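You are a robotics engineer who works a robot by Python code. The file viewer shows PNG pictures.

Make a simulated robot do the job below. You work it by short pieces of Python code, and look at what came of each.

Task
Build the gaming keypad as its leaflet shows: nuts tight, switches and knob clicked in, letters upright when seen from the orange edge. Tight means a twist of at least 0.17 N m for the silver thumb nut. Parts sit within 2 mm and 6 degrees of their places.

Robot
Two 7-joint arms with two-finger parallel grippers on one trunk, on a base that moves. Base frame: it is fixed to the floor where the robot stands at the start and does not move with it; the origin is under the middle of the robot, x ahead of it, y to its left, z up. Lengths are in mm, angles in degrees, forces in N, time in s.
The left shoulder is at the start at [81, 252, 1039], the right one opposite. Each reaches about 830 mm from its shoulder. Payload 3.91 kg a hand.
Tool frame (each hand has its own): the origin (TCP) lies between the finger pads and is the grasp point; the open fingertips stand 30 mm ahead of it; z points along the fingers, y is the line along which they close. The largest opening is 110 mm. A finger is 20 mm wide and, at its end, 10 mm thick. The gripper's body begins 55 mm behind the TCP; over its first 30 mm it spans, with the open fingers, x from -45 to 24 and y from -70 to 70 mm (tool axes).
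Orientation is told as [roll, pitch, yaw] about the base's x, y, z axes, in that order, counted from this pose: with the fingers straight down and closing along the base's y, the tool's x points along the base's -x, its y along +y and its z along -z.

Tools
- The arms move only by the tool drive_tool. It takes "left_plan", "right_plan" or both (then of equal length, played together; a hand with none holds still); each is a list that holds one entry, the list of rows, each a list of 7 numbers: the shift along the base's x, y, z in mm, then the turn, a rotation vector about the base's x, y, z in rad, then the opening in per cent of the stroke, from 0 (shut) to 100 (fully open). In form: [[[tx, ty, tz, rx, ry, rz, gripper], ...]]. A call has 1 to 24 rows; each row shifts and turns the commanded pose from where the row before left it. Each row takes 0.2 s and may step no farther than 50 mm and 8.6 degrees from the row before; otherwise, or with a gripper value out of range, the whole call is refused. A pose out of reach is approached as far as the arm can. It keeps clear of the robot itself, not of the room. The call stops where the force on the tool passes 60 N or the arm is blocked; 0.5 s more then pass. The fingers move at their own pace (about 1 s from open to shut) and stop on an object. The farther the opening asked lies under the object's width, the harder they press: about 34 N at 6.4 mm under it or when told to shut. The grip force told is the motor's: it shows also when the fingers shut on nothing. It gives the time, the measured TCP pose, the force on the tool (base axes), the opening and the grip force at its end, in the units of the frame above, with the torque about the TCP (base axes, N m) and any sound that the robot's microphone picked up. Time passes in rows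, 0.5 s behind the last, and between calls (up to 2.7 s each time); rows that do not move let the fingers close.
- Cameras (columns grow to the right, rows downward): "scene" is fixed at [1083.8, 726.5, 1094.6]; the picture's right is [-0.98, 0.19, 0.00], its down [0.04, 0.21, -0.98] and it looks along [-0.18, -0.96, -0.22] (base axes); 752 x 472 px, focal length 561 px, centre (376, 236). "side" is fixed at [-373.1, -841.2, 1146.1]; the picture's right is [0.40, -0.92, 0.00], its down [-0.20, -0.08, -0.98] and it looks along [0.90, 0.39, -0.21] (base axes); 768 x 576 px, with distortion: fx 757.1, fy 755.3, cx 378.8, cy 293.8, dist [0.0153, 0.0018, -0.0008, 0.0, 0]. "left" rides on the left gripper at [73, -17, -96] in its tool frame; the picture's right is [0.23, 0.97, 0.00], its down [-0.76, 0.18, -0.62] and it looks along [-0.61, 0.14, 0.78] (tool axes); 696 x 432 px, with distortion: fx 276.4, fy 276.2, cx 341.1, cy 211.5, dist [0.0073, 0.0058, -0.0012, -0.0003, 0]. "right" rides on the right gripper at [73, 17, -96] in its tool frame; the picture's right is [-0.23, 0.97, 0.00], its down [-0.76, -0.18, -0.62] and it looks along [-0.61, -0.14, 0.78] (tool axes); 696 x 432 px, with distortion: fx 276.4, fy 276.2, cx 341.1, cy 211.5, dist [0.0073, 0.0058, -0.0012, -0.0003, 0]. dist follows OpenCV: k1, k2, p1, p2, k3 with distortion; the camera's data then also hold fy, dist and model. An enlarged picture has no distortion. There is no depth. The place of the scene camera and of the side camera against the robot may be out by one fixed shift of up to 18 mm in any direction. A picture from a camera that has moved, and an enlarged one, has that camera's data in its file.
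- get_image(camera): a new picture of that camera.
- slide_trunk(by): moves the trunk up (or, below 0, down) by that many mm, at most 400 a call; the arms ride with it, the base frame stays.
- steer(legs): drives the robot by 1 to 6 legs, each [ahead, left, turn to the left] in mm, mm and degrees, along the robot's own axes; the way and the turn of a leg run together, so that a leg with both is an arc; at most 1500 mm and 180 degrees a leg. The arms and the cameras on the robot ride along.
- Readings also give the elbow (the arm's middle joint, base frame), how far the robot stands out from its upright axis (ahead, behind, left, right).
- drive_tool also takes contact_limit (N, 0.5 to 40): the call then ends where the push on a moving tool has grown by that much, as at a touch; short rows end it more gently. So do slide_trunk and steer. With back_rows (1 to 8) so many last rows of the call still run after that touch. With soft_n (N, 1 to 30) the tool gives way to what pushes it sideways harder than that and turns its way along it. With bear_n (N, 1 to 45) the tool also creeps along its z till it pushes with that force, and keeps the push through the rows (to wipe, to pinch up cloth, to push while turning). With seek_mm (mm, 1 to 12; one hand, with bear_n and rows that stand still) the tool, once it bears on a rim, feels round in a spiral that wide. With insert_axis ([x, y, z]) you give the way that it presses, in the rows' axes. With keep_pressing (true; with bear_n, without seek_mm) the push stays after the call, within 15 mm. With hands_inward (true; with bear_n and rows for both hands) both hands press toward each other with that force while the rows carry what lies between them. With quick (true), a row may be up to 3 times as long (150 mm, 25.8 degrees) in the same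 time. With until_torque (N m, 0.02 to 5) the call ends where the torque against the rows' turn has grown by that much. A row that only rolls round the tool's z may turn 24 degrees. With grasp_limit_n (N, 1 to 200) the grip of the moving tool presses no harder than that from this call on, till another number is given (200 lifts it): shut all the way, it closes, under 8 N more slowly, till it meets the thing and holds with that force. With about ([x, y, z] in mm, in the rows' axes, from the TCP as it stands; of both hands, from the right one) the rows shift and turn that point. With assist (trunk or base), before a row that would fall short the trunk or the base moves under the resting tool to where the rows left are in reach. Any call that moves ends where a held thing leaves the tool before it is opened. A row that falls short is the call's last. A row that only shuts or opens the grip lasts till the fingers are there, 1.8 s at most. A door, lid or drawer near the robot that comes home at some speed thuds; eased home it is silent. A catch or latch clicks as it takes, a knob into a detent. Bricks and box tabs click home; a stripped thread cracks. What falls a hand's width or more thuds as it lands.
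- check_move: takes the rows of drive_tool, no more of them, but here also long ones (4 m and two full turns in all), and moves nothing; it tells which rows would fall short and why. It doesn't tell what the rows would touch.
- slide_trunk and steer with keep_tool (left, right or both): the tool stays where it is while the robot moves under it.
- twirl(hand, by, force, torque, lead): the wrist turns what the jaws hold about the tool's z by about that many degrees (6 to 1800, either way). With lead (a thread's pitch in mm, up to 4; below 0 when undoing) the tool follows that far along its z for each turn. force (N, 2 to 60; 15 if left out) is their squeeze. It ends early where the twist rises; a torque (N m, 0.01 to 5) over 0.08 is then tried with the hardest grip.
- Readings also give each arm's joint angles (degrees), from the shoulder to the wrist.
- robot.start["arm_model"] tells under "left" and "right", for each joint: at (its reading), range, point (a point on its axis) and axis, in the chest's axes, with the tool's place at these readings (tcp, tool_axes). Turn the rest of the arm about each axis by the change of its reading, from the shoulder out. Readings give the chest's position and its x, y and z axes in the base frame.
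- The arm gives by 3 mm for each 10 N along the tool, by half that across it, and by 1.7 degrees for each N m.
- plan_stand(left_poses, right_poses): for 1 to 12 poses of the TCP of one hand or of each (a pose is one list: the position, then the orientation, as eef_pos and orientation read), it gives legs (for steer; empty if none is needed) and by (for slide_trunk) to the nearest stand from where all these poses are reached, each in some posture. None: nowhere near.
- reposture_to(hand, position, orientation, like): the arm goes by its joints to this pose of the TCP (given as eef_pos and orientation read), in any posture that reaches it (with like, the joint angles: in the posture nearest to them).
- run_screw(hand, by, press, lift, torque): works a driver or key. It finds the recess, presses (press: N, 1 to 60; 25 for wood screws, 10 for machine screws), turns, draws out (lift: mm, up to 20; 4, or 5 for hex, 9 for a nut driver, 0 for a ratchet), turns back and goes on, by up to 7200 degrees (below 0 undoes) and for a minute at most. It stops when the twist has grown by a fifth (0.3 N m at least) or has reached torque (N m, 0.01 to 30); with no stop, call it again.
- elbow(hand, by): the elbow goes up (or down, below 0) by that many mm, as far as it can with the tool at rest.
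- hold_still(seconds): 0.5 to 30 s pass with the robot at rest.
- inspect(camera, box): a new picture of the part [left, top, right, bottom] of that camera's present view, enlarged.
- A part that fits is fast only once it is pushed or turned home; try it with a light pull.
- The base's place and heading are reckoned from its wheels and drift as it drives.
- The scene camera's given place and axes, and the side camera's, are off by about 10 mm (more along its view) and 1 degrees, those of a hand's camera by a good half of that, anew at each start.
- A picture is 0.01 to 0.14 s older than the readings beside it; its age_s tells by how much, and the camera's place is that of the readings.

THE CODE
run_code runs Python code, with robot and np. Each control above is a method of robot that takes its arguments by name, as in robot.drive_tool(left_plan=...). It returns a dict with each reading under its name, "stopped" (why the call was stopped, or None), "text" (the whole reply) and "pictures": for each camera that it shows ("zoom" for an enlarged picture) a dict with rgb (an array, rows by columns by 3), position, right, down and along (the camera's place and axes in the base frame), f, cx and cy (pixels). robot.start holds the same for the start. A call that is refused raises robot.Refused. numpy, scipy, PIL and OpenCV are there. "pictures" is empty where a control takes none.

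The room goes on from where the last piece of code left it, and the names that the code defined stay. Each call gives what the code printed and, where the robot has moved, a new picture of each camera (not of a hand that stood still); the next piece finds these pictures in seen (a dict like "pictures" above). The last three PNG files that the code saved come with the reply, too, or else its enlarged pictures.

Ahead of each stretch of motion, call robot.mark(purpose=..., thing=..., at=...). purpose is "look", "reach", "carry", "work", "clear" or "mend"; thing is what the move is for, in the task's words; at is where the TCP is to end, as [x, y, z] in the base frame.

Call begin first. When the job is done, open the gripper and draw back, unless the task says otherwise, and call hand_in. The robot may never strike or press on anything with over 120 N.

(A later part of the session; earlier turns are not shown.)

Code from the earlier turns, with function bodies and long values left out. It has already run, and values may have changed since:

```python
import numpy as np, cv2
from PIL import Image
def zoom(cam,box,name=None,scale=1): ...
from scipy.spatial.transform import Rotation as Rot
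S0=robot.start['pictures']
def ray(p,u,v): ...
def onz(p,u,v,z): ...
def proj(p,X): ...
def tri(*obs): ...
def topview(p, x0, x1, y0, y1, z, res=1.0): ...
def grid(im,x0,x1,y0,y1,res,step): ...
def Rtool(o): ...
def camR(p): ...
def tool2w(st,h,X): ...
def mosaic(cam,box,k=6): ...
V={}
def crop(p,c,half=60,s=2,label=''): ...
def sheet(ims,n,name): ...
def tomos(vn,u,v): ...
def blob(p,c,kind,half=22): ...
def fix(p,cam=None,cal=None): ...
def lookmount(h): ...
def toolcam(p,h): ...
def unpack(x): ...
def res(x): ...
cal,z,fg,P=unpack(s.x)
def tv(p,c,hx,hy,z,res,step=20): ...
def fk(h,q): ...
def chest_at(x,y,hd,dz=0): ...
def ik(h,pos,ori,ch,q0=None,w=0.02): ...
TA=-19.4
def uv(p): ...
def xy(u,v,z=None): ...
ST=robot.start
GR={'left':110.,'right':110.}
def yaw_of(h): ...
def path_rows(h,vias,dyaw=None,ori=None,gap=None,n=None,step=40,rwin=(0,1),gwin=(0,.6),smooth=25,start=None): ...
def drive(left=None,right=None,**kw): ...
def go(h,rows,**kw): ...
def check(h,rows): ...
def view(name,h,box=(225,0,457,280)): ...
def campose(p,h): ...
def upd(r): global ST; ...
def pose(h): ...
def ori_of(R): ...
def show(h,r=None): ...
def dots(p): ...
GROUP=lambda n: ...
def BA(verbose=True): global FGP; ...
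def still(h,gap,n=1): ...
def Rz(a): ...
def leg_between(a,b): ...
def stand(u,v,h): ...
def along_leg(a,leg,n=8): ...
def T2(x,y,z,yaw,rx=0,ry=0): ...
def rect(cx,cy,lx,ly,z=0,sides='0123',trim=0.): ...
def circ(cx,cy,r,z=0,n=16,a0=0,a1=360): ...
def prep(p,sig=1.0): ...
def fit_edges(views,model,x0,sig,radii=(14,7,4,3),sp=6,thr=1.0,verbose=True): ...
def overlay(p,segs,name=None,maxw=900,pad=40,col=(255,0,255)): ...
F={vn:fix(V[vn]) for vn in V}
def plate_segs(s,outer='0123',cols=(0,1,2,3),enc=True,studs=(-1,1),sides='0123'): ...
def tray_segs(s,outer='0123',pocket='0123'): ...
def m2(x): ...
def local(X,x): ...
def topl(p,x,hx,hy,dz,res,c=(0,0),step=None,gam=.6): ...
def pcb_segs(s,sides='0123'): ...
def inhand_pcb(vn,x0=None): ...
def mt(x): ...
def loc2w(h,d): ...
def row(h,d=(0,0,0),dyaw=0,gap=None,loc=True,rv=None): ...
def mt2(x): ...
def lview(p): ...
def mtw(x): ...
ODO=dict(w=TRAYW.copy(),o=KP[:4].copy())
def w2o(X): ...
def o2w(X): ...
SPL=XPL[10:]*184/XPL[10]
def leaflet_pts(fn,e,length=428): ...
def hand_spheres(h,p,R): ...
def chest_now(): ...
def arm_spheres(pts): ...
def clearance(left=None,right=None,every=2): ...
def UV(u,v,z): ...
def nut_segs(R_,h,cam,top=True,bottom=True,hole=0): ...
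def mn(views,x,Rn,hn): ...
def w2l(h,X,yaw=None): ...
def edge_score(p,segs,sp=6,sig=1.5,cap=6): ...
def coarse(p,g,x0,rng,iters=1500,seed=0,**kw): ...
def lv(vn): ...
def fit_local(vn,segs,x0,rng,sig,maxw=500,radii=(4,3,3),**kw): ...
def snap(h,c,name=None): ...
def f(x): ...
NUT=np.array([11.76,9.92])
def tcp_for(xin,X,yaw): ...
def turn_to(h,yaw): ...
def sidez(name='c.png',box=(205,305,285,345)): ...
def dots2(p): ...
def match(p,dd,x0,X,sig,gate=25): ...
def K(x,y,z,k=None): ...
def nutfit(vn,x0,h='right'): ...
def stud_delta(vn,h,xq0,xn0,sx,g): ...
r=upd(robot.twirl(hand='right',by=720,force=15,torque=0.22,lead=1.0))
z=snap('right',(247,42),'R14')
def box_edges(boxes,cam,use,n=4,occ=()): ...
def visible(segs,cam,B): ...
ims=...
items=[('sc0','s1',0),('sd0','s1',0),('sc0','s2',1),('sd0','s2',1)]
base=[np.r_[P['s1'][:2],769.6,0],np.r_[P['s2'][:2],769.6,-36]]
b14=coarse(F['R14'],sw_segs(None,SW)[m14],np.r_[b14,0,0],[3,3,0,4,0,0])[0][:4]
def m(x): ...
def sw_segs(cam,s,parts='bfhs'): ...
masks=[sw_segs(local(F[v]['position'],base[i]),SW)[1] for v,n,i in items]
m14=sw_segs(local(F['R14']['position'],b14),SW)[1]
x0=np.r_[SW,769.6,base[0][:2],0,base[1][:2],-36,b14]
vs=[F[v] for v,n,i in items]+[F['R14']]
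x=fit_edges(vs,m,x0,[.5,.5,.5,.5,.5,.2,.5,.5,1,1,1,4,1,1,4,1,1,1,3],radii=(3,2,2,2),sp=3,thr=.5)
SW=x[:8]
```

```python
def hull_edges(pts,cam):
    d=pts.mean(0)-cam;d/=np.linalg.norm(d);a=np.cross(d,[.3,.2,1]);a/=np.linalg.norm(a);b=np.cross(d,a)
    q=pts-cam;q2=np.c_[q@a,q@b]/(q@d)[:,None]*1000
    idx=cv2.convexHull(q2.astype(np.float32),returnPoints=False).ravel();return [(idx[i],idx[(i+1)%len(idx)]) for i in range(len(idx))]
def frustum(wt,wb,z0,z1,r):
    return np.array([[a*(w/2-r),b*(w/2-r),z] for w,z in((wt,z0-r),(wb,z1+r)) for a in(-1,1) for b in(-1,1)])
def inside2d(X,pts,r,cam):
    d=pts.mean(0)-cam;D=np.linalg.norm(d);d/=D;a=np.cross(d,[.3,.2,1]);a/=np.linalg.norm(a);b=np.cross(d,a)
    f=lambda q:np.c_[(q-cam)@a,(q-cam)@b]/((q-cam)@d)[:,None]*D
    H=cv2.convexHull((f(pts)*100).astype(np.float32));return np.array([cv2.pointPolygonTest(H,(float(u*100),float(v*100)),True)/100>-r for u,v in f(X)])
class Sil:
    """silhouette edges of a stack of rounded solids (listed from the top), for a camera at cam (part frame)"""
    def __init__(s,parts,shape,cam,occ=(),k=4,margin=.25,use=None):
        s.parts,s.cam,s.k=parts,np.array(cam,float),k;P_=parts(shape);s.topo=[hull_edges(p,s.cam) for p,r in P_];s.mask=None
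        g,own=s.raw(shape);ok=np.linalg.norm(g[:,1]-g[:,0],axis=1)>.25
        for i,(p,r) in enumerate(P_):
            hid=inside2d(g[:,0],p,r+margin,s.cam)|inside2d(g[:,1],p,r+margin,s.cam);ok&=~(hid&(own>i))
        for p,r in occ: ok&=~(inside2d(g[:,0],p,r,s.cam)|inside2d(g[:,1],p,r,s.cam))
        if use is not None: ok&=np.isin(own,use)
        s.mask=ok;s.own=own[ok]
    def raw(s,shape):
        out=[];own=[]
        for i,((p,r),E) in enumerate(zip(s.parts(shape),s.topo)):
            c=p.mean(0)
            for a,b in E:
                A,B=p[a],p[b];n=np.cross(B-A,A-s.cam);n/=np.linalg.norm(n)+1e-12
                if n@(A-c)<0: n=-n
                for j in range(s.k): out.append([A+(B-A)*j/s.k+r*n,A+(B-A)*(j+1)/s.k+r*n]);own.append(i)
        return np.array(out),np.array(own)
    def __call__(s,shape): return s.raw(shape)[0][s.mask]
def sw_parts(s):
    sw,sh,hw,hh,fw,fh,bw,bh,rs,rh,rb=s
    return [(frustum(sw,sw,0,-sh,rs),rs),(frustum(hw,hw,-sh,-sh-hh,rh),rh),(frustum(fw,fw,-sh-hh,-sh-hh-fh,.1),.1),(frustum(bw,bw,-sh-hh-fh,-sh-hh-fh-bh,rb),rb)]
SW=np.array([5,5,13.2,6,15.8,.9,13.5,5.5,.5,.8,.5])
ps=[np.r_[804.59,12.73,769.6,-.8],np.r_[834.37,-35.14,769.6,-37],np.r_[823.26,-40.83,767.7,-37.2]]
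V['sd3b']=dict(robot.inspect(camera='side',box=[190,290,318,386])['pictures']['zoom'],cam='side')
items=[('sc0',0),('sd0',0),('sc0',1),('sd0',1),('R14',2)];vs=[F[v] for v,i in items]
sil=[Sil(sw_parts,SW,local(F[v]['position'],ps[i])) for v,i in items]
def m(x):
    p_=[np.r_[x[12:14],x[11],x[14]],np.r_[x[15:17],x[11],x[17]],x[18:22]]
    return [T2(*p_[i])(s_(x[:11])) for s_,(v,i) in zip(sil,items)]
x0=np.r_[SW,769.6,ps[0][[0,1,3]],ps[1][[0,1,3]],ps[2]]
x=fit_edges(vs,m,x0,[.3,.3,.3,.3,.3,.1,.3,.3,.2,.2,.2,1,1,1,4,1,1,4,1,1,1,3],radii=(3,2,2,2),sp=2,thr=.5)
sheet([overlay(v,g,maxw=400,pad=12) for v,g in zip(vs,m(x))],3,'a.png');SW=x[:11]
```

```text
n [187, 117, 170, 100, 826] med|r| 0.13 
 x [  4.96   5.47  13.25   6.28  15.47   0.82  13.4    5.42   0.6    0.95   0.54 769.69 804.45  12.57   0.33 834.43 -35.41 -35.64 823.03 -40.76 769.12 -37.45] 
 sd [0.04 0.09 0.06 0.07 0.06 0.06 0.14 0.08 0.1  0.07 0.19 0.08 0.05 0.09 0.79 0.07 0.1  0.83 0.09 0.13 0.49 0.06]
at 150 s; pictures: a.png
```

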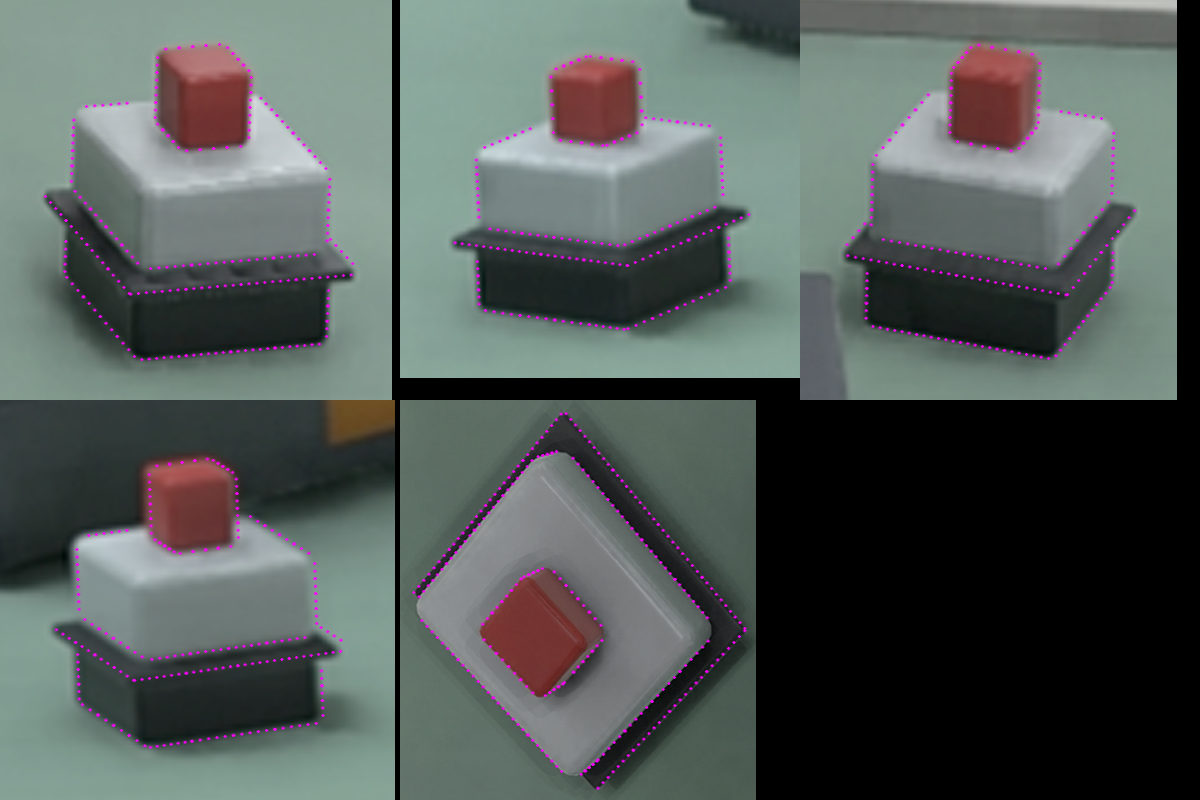

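```python
SW=np.array([4.98,5.4,13.22,6.2,15.5,.82,13.4,5.35,.6,.95,.54]);ZSW=769.6
def fit_part(p,parts,shape,x0,rng,sig,occ=(),use=None,maxw=400,name='',radii=(3,2,2),extra=None):
    x=np.array(x0,float)
    for it in range(2):
        cam=(p['position']-x[:3])@Rz(x[3]);oc=[((q-x[:3])@Rz(x[3]),r_) for q,r_ in occ]
        g=Sil(parts,shape,cam,oc,use=use)(shape)
        if extra is not None: g=np.r_[g,extra]
        if it==0 and rng is not None: x,_=coarse(p,g,x,rng,sp=3)
    xx=np.where(np.array(sig)>0,x,x0)
    x=fit_edges([p],lambda x:[T2(*x)(g)],xx,sig,radii=radii,sp=2,thr=.5,verbose=False)
    print(name,'fit',x,'score %.2f'%edge_score(p,T2(*x)(g),sp=3));return x,overlay(p,T2(*x)(g),maxw=maxw,pad=25)
def red_at(p,c,z,half=40):
    for _ in range(3): c=blob(p,c,'red',half)
    return onz(p,*c,z)
def fit_switch_any(p,X,name='',half=40):
    X=red_at(p,proj(p,X-np.array([0,0,2.7]))[0],X[2]-2.7,half)+[0,0,2.7];best=None
    for yaw in range(-45,45,6):
        x=np.r_[X,yaw,0,0];g=Sil(sw_parts,SW,local(p['position'],x))(SW);s_=edge_score(p,T2(*x)(g),sp=3,sig=2.)
        if best is None or s_>best[0]: best=(s_,x)
    return fit_part(p,sw_parts,SW,best[1],[1,1,0,6,0,0],[1,1,0,5,0,0],name=name)
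SWP={'s1':np.r_[804.45,12.57,ZSW,.3],'s2':np.r_[834.43,-35.41,ZSW,-35.7]};ims=[]
for n,v,X in(('s3','sc0',[1384,-118]),('s4','R0',P['s4'][:2]),('s5','sd0',P['s5'][:2]),('s6','sd0',P['s6'][:2]),('s7','sd0',onz(fix(S0['side'],'side'),586.5,285.5,767)[:2])):
    x,im=fit_switch_any(F[v],np.r_[X,ZSW],n,25);SWP[n]=x[:4];ims.append(im)
xs3,im=fit_switch_any(F['L1'],np.r_[w2o(SWP['s3'][:3])[:2],ZSW],'s3 odo');ims.append(im);print(w2o(SWP['s3'][:3]))
sheet(ims,3,'a.png')
```

```text
s3 fit [1381.67 -120.72  769.6    29.63    0.      0.  ] score 0.97
s4 fit [ 689.62 -340.79  769.6     5.36    0.      0.  ] score 0.97
s5 fit [1130.29 -436.58  769.6     7.47    0.      0.  ] score 0.98
s6 fit [1174.03 -576.88  769.6    28.86    0.      0.  ] score 0.96
s7 fit [1594.44 -575.44  769.6   -19.04    0.      0.  ] score 0.96
s3 odo fit [1361.27 -138.67  769.6    26.92    0.      0.  ] score 0.95
[1366.67 -141.45  769.6 ]
at 150 s; pictures: a.png
```

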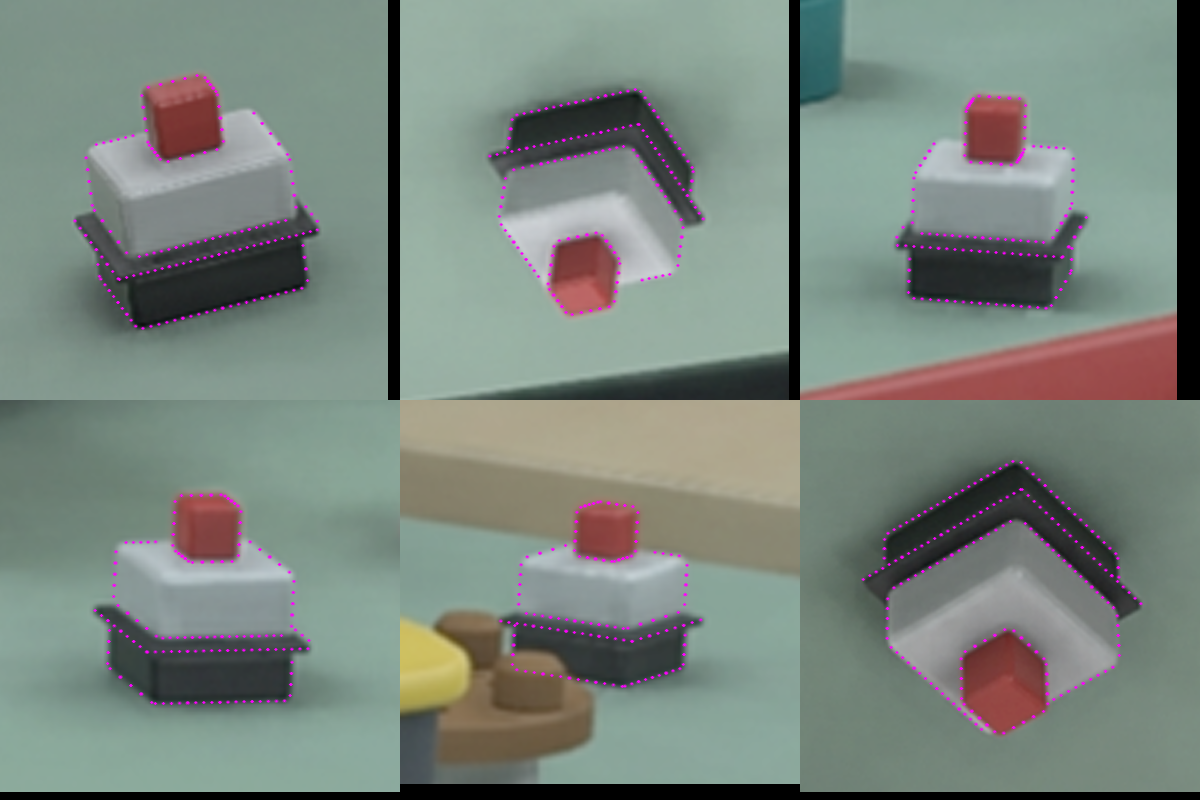

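```python
pl_,Rl=pose('left');p0=pose('right')[0];n1=w2o(P['n1'])
look=UV(895,0,960)
rl=[row('left',gap=72)]+path_rows('left',[pl_-Rl[:,2]*60,UV(720,20,930),look],dyaw=-47,ori=[0,0,-63],gap=72,n=17,rwin=(.1,1),smooth=50)
for r_ in rl[6:]: r_[6]=18/1.1
rr=path_rows('right',[p0+[0,0,45],np.r_[n1[:2],850],np.r_[n1[:2],818]],dyaw=137.6,ori=[0,0,163.8],gap=34,n=19,rwin=(.1,1),smooth=30)
c=clearance(rl,rr);print(robot.check_move(left_plan=[rl],right_plan=[rr])['text'])
```

```text
clearance {'left': (50, 18, 25), 'right': (80, 6, 15), 'between': (67, 0)} q end {'left': [130.0, 100.0, -76.0, 117.0, -81.0, 109.0, -113.0], 'right': [101.0, 39.0, -73.0, 129.0, -102.0, 103.0, -10.0]}
Traceback (most recent call last):
  File "code62", line 7, in <module>
    c=clearance(rl,rr);print(robot.check_move(left_plan=[rl],right_plan=[rr])['text'])
                             ~~~~~~~~~~~~~~~~^^^^^^^^^^^^^^^^^^^^^^^^^^^^^^^^
Refused: give rows for one hand, or as many for the one as for the other
at 150 s; pictures: none, as the robot has not moved
```

```python
rl=rl+still('left',18);t=robot.check_move(left_plan=[rl],right_plan=[rr])['text'];print(t)
if 'every row' in t:
    robot.mark(purpose='reach',thing='second silver thumb nut, and far switch',at=[float(n1[0]),float(n1[1]),818])
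    r=drive(left=rl,right=rr);show('left');show('right')
    view('R15','right',(283,85,399,200));Image.fromarray(V['R15']['rgb']).save('b.png')
    pl=fix(robot.get_image(camera='left')['pictures']['left'],'left')
    Image.fromarray(topl(pl,[*UV(1100,100,0)[:2],760,TA+ODO['o'][3]-ODO['w'][3]],350,250,0,.6,step=100,gam=.8)).save('a.png')
```

```text
every row is in reach
left t 154.4 pos [1360.19 -103.43  959.97] ori [ -0.11   0.23 -62.96] F [0.8, -0.3, -0.1] T [0.0, 0.03, 0.01] gap 17.9 0.1 q [130.9, 99.4, -76.6, 116.5, -81.3, 109.1, -112.9] elbow [1524.3, 135.4, 1045.3] | stopped: None
right t 154.4 pos [722.66  87.35 817.63] ori [  0.01   0.05 163.89] F [-0.1, 0.1, -0.1] T [0.0, -0.01, -0.02] gap 34.2 0.1 q [111.6, 41.0, -84.2, 128.6, -98.2, 93.9, -8.7] elbow [456.9, 243.8, 991.9] | stopped: None
at 154 s; pictures: scene, right, left, side, b.png, a.png
```

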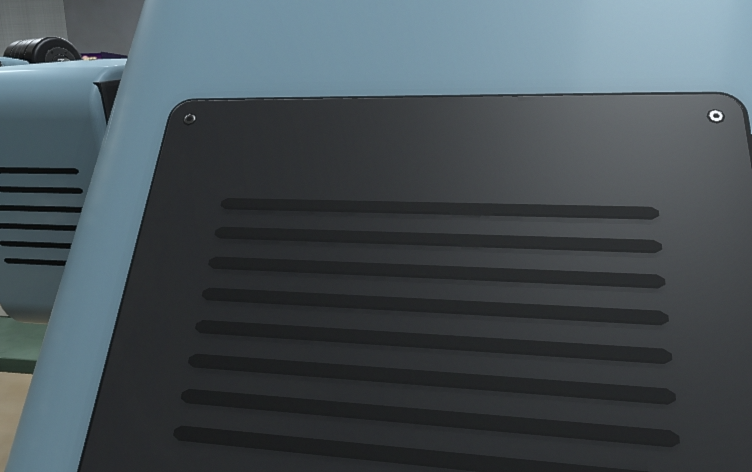

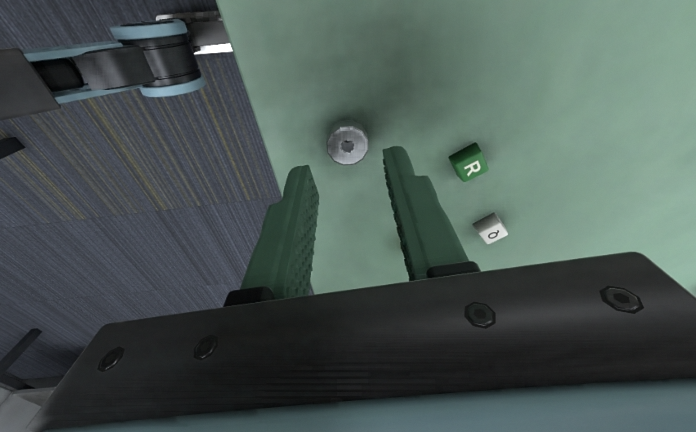

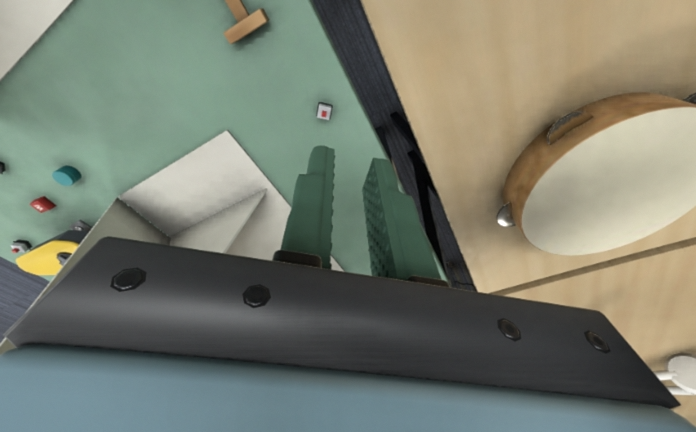

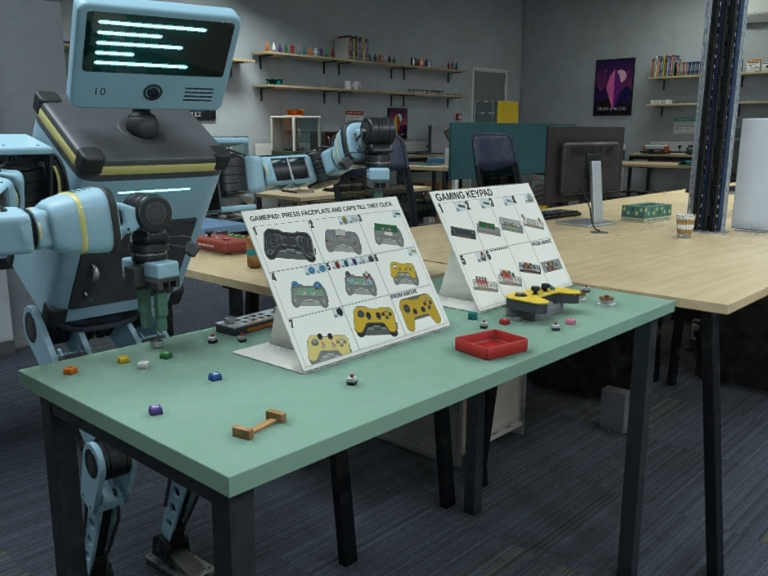

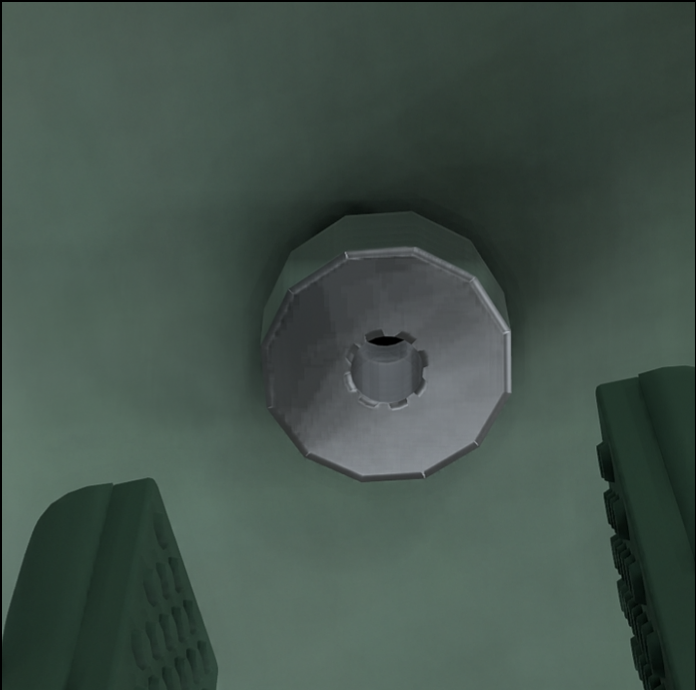

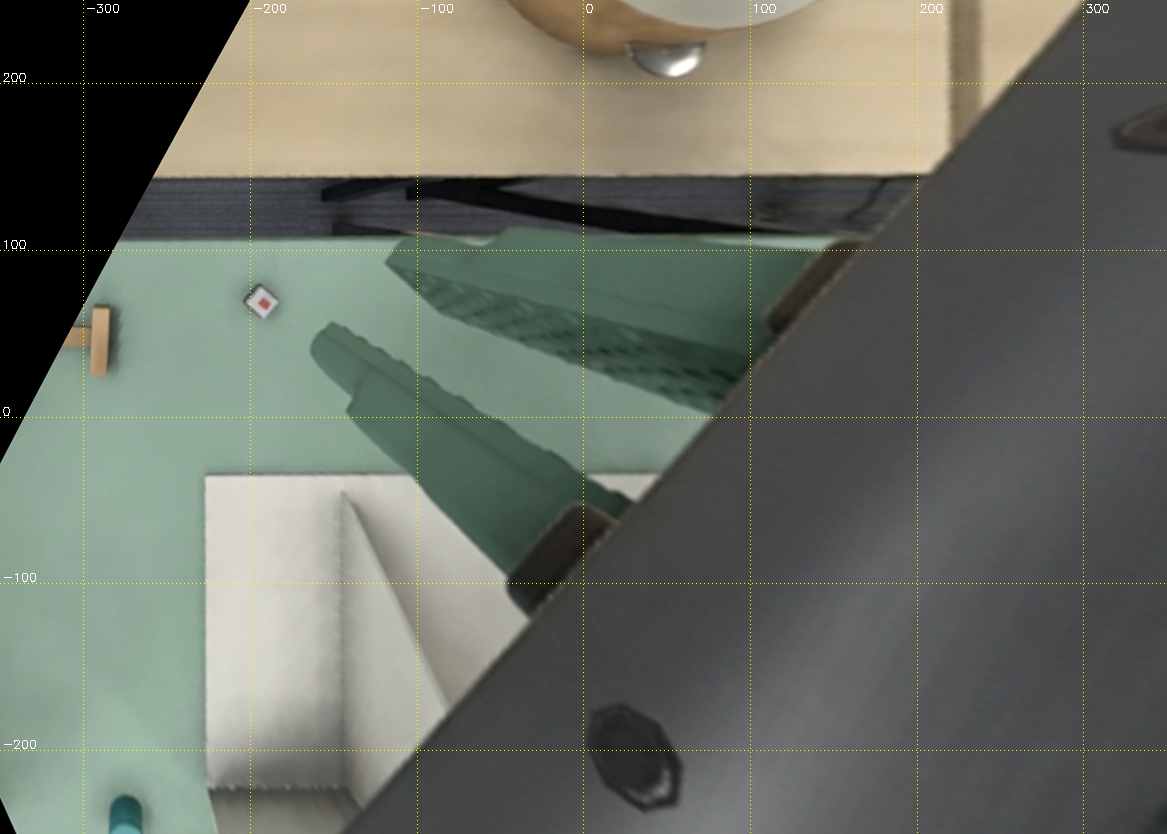

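```python
def finger_pts(gap):
    out=[]
    for s_ in(-1,1):
        out.append(np.array([[x,s_*(gap/2+y),z] for x in(-10.5,10.5) for y,z in((0,28.3),(10.5,28.3),(0,5),(11,5),(17,4),(0,-45),(21,-45))]))
    return out
def vis_frac(h,p,R,gap,X):
    c=fix(toolcam(S0[h],h),h);Xt=(X-p)@R;q=proj(c,Xt);ok=((Xt-c['position'])@c['along']>10)&(q[:,0]>3)&(q[:,0]<693)&(q[:,1]>3)&(q[:,1]<428)
    body=np.array([[104,232],[604,305],[696,425],[696,432],[0,432],[0,340]]) if h=='left' else np.array([[104,318],[640,247],[696,305],[696,432],[20,432]])
    for H in [body]+[cv2.convexHull(proj(c,f_).astype(np.float32)) for f_ in finger_pts(gap)]:
        ok&=np.array([cv2.pointPolygonTest(np.array(H,np.float32),(float(u),float(v)),False)<0 for u,v in q])
    return ok
X=np.array([UV(u,v,765) for u in range(1000,1340,20) for v in range(15,130,20)]);p,R=pose('left');seen0=vis_frac('left',p,R,18,X);out=[]
for yaw in(-80,-72,-63,-50,-35,-22):
    for tilt in(0,10,15,20,25):
        for gap in(18,60,110):
            Rn=Rot.from_rotvec(-np.radians(tilt)*np.r_[Rz(-21)@[0,1,0]]).as_matrix()@Rtool([0,0,yaw])
            out.append((round((vis_frac('left',p,Rn,gap,X)|seen0).mean(),2),yaw,tilt,gap))
print(seen0.mean(),[o for o in sorted(out,reverse=True)[:25]])
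z=mosaic('left',(0,140,116,290));Image.fromarray(z['rgb']).save('a.png')
```

```text
0.17647058823529413 [(np.float64(1.0), -22, 25, 110), (np.float64(1.0), -35, 25, 110), (np.float64(1.0), -35, 20, 110), (np.float64(1.0), -35, 15, 110), (np.float64(1.0), -50, 25, 110), (np.float64(1.0), -50, 20, 110), (np.float64(1.0), -50, 15, 110), (np.float64(1.0), -63, 25, 110), (np.float64(1.0), -63, 20, 110), (np.float64(1.0), -63, 15, 110), (np.float64(1.0), -72, 25, 110), (np.float64(1.0), -72, 20, 110), (np.float64(1.0), -72, 15, 110), (np.float64(1.0), -72, 10, 110), (np.float64(1.0), -80, 25, 110), (np.float64(0.99), -22, 20, 110), (np.float64(0.98), -22, 15, 110), (np.float64(0.97), -50, 25, 60), (np.float64(0.97), -63, 10, 110), (np.float64(0.95), -35, 20, 60), (np.float64(0.95), -50, 20, 60), (np.float64(0.94), -35, 25, 60), (np.float64(0.94), -35, 15, 60), (np.float64(0.94), -50, 15, 60), (np.float64(0.93), -63, 25, 60)]
at 154 s; pictures: a.png
```

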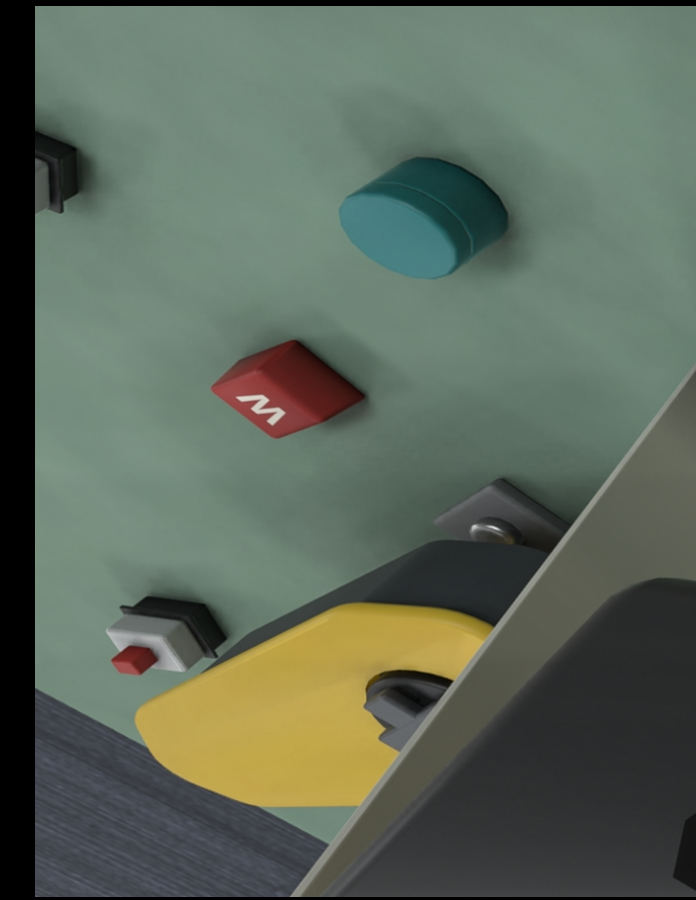

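```python
g=np.r_[nut_segs(*NUT,np.array([73,-17,150.])),circ(0,0,3.43,0,12)]
x0=np.r_[w2l('right',[n1[0],n1[1],764.5]),0,0,0];print(x0)
xn,im=fit_local('R15',g,x0,[4,4,0,15,0,0],[3,3,.7,5,0,0],sp=3,thr=.4);Image.fromarray(im).save('b.png')
dyaw=(xn[3]+15)%30-15;dz=xn[2]+28.2-7.5
rr=[row('right',(xn[0]*.7,xn[1]*.7,dz*.35),dyaw*.5,gap=30),row('right',(xn[0]*.3,xn[1]*.3,dz*.35),dyaw*.5,gap=30),row('right',(0,0,dz*.22),gap=30),row('right',(0,0,dz*.08),gap=30),row('right',gap=30),row('right',gap=0)]
rv=-np.radians(15)*(Rz(-21)@[0,1,0])
rl=[row('left',gap=110,rv=rv/4) for _ in range(4)]+still('left',110,2)
c=clearance(rl,rr)
robot.mark(purpose='reach',thing='second silver thumb nut (left hand looks for the eighth switch)',at=list(map(float,pose('right')[0]+loc2w('right',[xn[0],xn[1],dz]))))
r=drive(left=rl,right=rr,grasp_limit_n=18);show('left');show('right')
view('R16','right',(292,143,408,215));xn_,im=nutfit('R16',[0,0,-20.7,0,0,0]);Image.fromarray(im).save('c.png')
pl=fix(robot.get_image(camera='left')['pictures']['left'],'left')
Image.fromarray(topl(pl,[*UV(1100,100,0)[:2],760,TA+ODO['o'][3]-ODO['w'][3]],350,250,0,.6,step=100,gam=.8)).save('a.png')
```

```text
[  1.95   0.63 -53.13   0.     0.     0.  ]
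R15 fit [  3.43  -0.58 -53.61  -9.03   0.     0.  ] score 0.89
clearance {'left': (50, 0, 25), 'right': (132, 0, 14), 'between': (417, 0)} q end {'left': [130.0, 98.0, -76.0, 124.0, -93.0, 114.0, -108.0], 'right': [108.0, 40.0, -86.0, 127.0, -103.0, 92.0, -0.0]}
left t 156.5 pos [1359.05 -106.15  959.25] ori [ 10.15 -11.03 -63.98] F [0.3, 0.4, 0.3] T [-0.01, -0.02, -0.03] gap 109.9 0.2 q [128.4, 96.9, -75.0, 124.0, -93.3, 113.6, -107.7] elbow [1519.7, 120.6, 1050.1] | stopped: None
right t 156.5 pos [726.53  86.79 784.05] ori [ -0.16   0.08 154.67] F [-0.5, -0.1, -0.6] T [0.02, -0.03, -0.01] gap 21.8 16.0 q [107.6, 40.2, -86.2, 127.1, -103.4, 92.0, -0.1] elbow [461.3, 243.7, 971.0] | stopped: None
R16 fit [ -0.9    0.25 -21.35   7.14   0.     0.  ] score 0.87
at 157 s; pictures: scene, right, left, side, b.png, c.png, a.png
```

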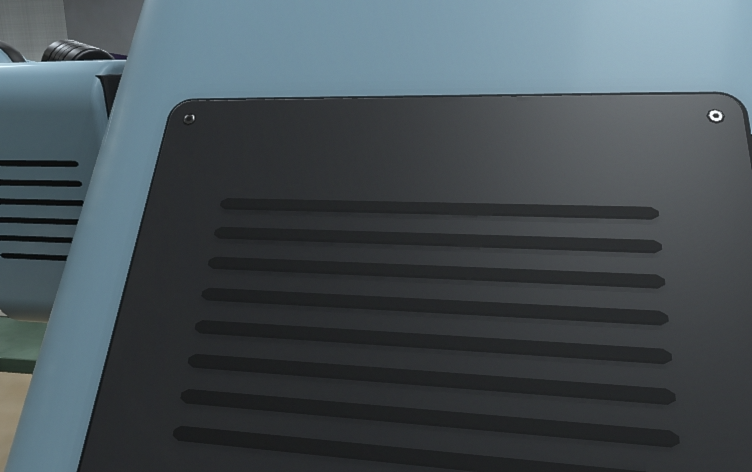

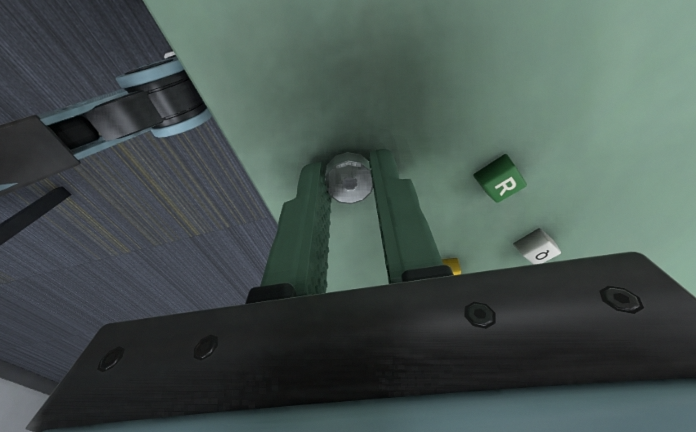

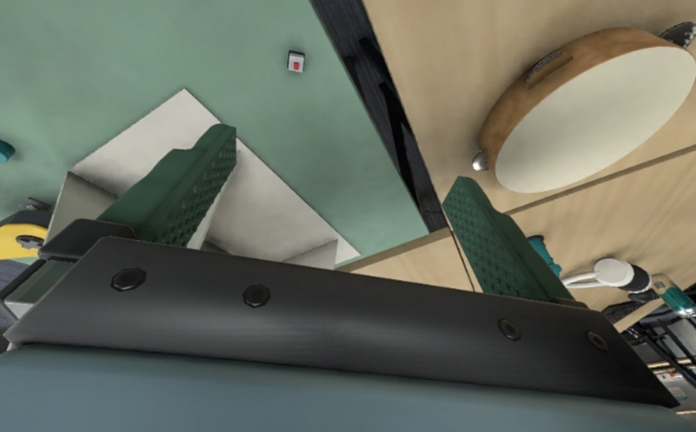

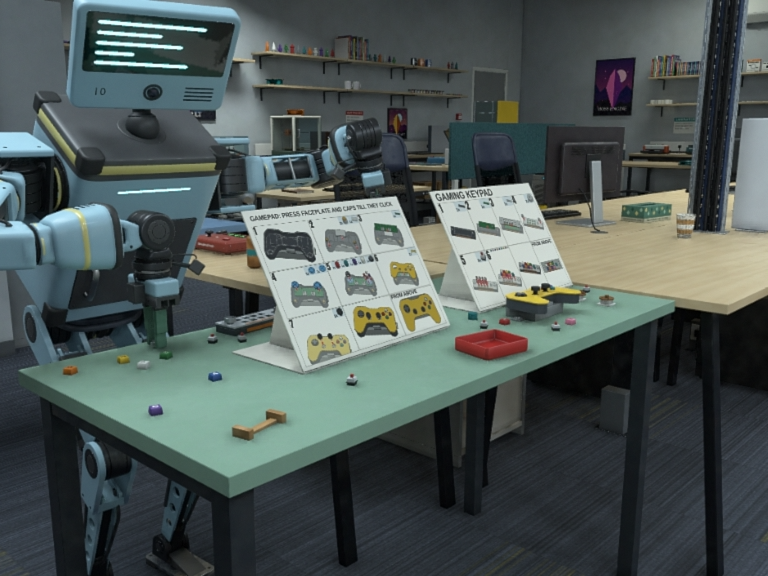

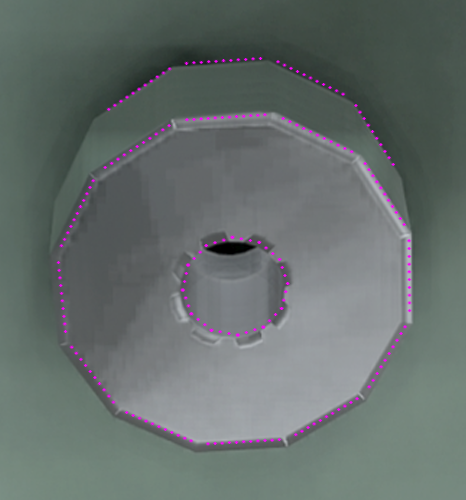

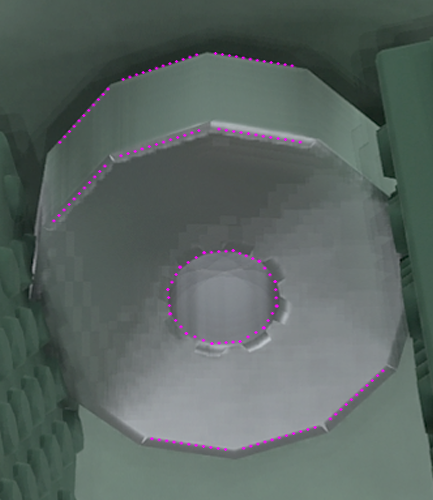

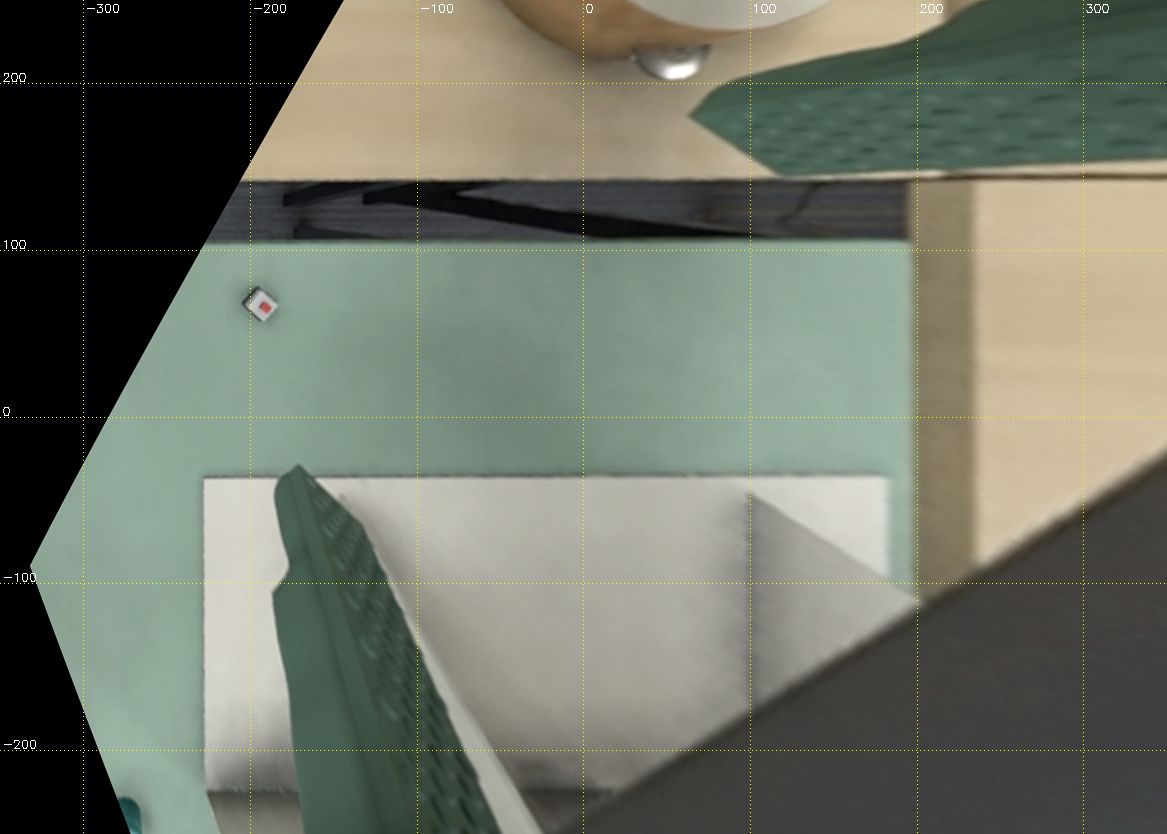

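```python
KP=np.r_[np.array([864.3,12.7])+78*np.array([np.cos(np.radians(-15.9)),np.sin(np.radians(-15.9))]),772.9,-15.9]   # now the plate's top
tg,ty=tcp_for(np.r_[xn_[:3],0],K(78,0,28.5),KP[3]);p0=pose('right')[0];print(tg,ty)
rr=path_rows('right',[p0+[0,0,62],tg+[0,0,24],tg],dyaw=turn_to('right',ty),ori=[0,0,ty],n=13,rwin=(.15,.9),smooth=40)+still('right',0)
ts=np.r_[xs3[:2]+Rz(-63)[:2,0]*2,818]
rl=path_rows('left',[ts+[0,0,40],ts],ori=[0,0,-63],gap=16,n=13,rwin=(0,.6))+still('left',16)
c=clearance(rl,rr);t=robot.check_move(left_plan=[rl],right_plan=[rr])['text'];print(t)
if 'every row' in t and min(v[0] for v in c.values())>25:
    robot.mark(purpose='carry',thing='second silver thumb nut',at=list(map(float,tg)))
    r=drive(left=rl,right=rr);show('left');show('right')
    view('R17','right',(225,80,457,285));Image.fromarray((255*(V['R17']['rgb']/255)**.6).astype(np.uint8)).resize((1114,984)).save('a.png')
```

```text
[1015.13  -30.52  822.75] -195.9
clearance {'left': (47, 12, 25), 'right': (100, 12, 14), 'between': (167, 12)} q end {'left': [118.0, 98.0, -92.0, 112.0, -92.0, 84.0, -116.0], 'right': [115.0, -15.0, -87.0, 80.0, -99.0, 94.0, -1.0]}
every row is in reach
left t 159.8 pos [1364.65 -139.16  816.67] ori [  0.09   0.04 -62.84] F [0.4, 0.4, 0.1] T [-0.02, 0.0, -0.01] gap 29.8 0.1 q [114.5, 97.7, -88.2, 112.2, -91.5, 83.1, -116.6] elbow [1518.6, 122.4, 1044.7] | stopped: None
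right t 159.8 pos [1015.97  -30.66  824.54] ori [  0.18  -0.07 164.23] F [1.3, 0.0, -0.3] T [-0.02, 0.01, 0.01] gap 21.7 17.0 q [115.1, -15.5, -86.8, 79.7, -99.0, 93.9, -1.2] elbow [732.0, 86.6, 997.6] | stopped: None
at 160 s; pictures: scene, right, left, side, a.png
```

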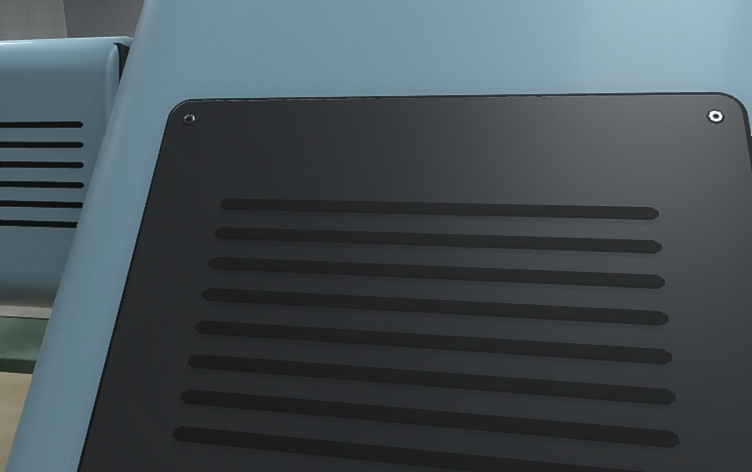

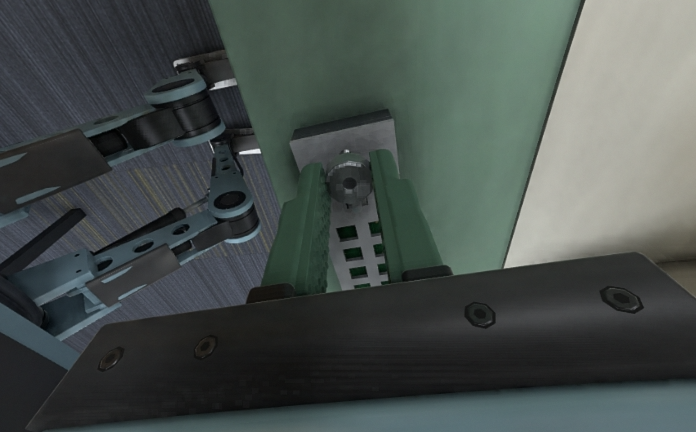

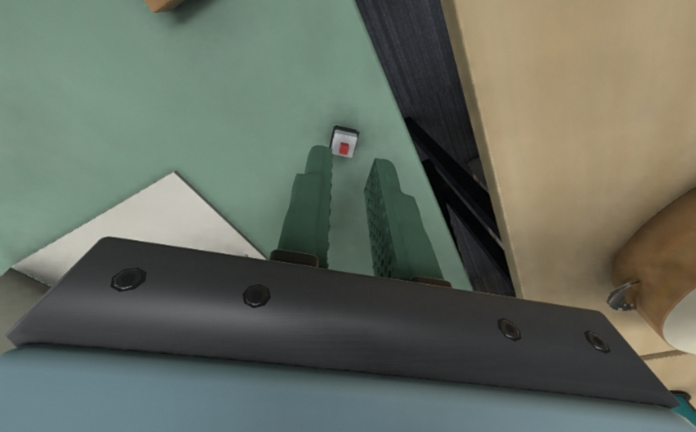

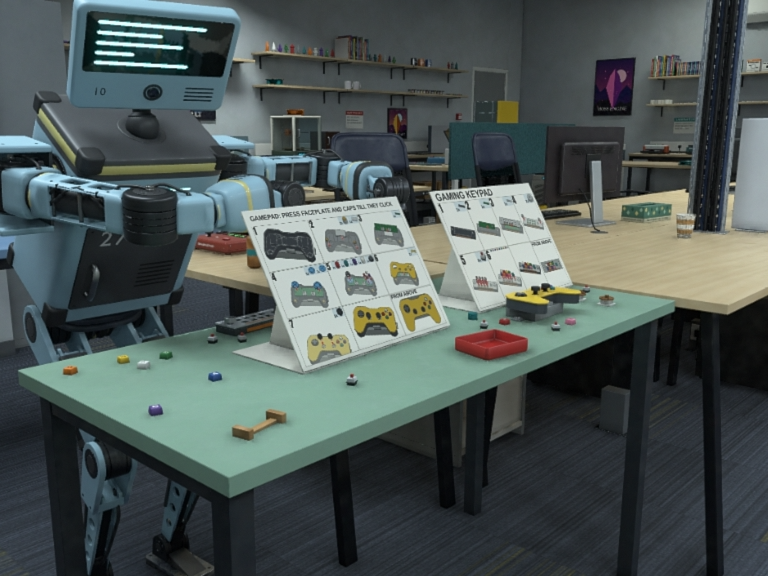

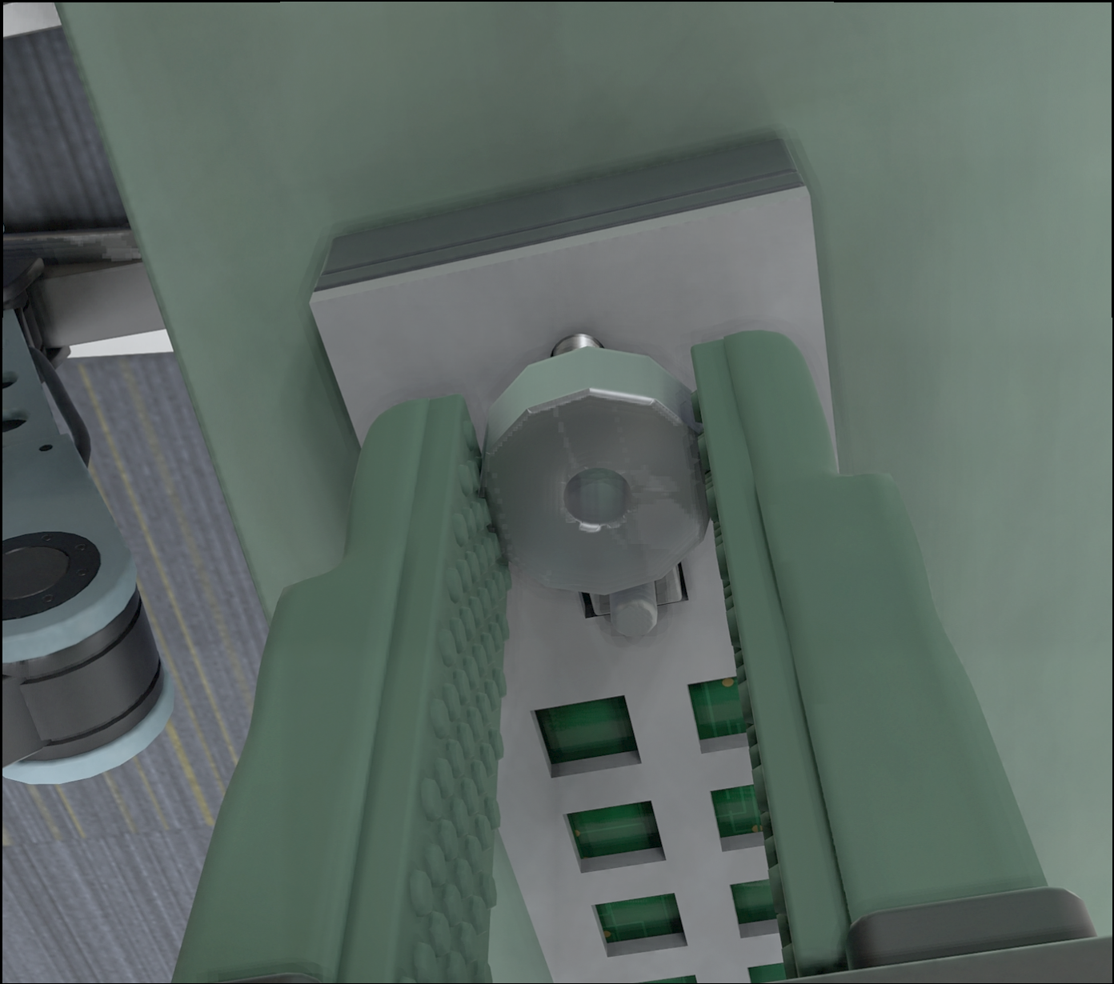

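```python
HX=SPL[2]+SPL[3]*np.arange(4);HY=11.5;HS=13.86
gp4=np.array(sum([rect(HX[i],HY,HS,HS,0,'0123',.7) for i in(1,2,3)],[])+sum([rect(HX[i],-HY,HS,HS,0,'1',.7) for i in(1,2,3)],[])+[[[92,-28,-3],[92,28,-3]],[[91,29,0],[75,29,0]],[[91,-29,0],[66,-29,0]]])
x0=np.r_[w2l('right',K(0,0,0),KP[3]),0,0]
xq,im=fit_local('R17',gp4,x0,[3,3,3,1,0,0],[3,3,3,2,.2,.2],maxw=800)
xn,im2=nutfit('R17',xn_);print('delta',T2(*xq)([78,0,0])-xn[:3])
sheet([im,topl(lv('R17'),xq,12,10,0,.03,c=(82,0),step=1)],2,'a.png')
```

```text
R17 fit [-78.99   2.05 -52.38  -0.24   0.08  -0.17] score 1.00
R17 fit [ -0.69   0.11 -20.89   7.15   0.     0.  ] score 0.69
delta [ -0.31   1.61 -31.26]
at 160 s; pictures: a.png
```

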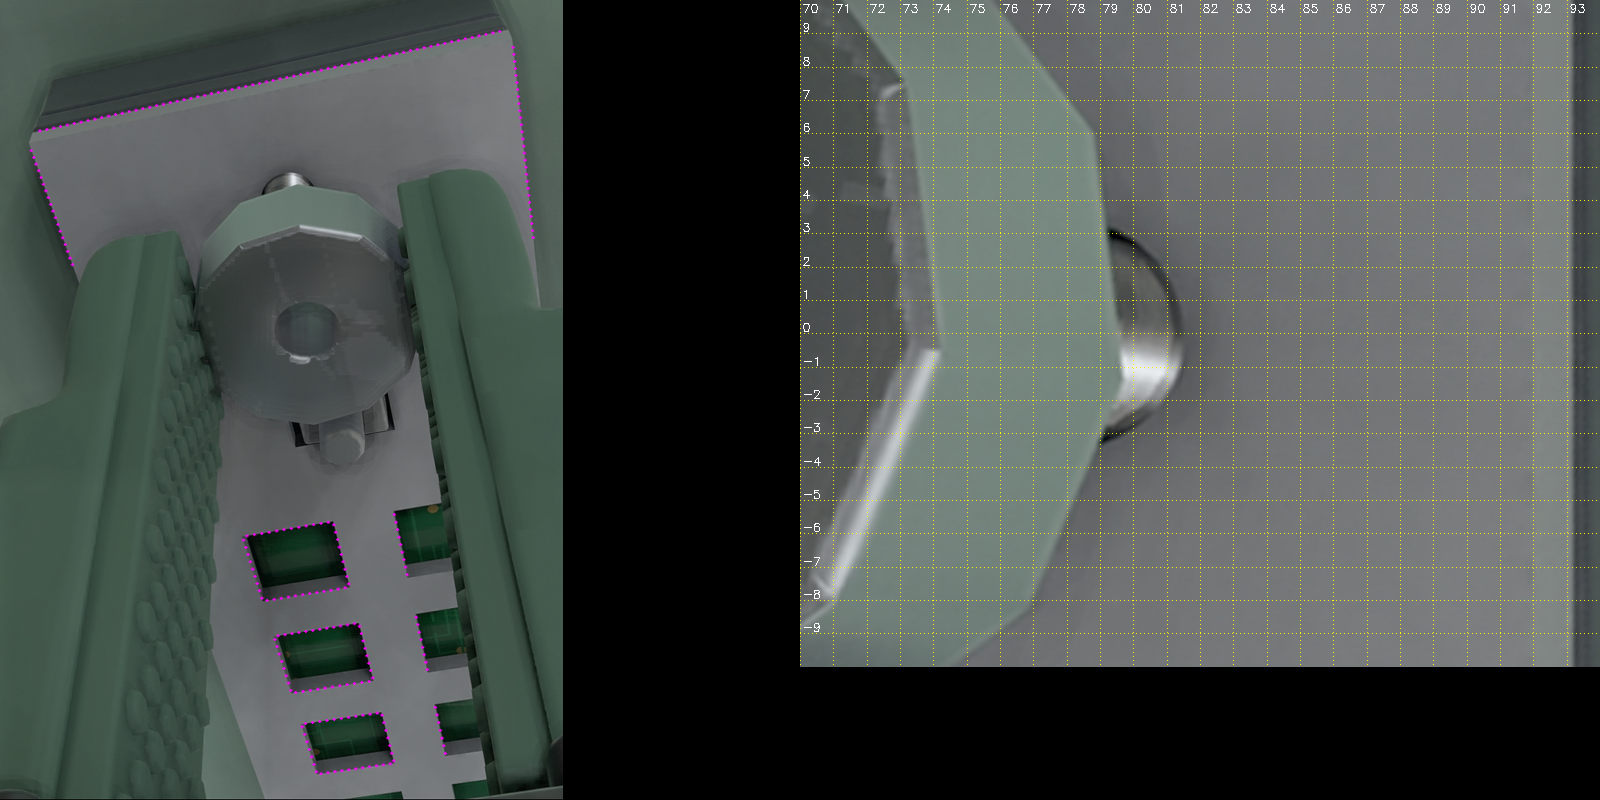

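```python
XN=np.r_[-.75,.1,-21.0]
r=go('right',[row('right',(-.25,1.6,-3)),row('right',(0,0,-1.6))])
view('R18','right',(283,100,399,285));gp5=gp4[(gp4[:,:,0].max(1)<60)|(gp4[:,0,2]<-1)]
xq,im=fit_local('R18',gp5,xq+[.25,-1.6,4.6,0,0,0],[1.5,1.5,1.5,.3,0,0],[3,3,3,.3,.05,.1],maxw=800);d=T2(*xq)([78,0,0])-XN;print('delta',d)
```

```text
right t 160.9 pos [1015.97  -28.7   819.22] ori [  0.21  -0.07 164.22] F [0.3, 0.3, 0.0] T [-0.02, -0.02, -0.05] gap 21.7 16.5 q [114.7, -15.3, -87.3, 80.1, -99.3, 93.6, -0.9] elbow [729.4, 88.2, 995.1] | stopped: None
R18 fit [-78.28   0.31 -47.36  -0.28   0.08  -0.17] score 1.00
delta [  0.47  -0.18 -26.13]
at 161 s; pictures: scene, right, left, side, 497_zoom.png, 498_zoom.png, 499_zoom.png
```

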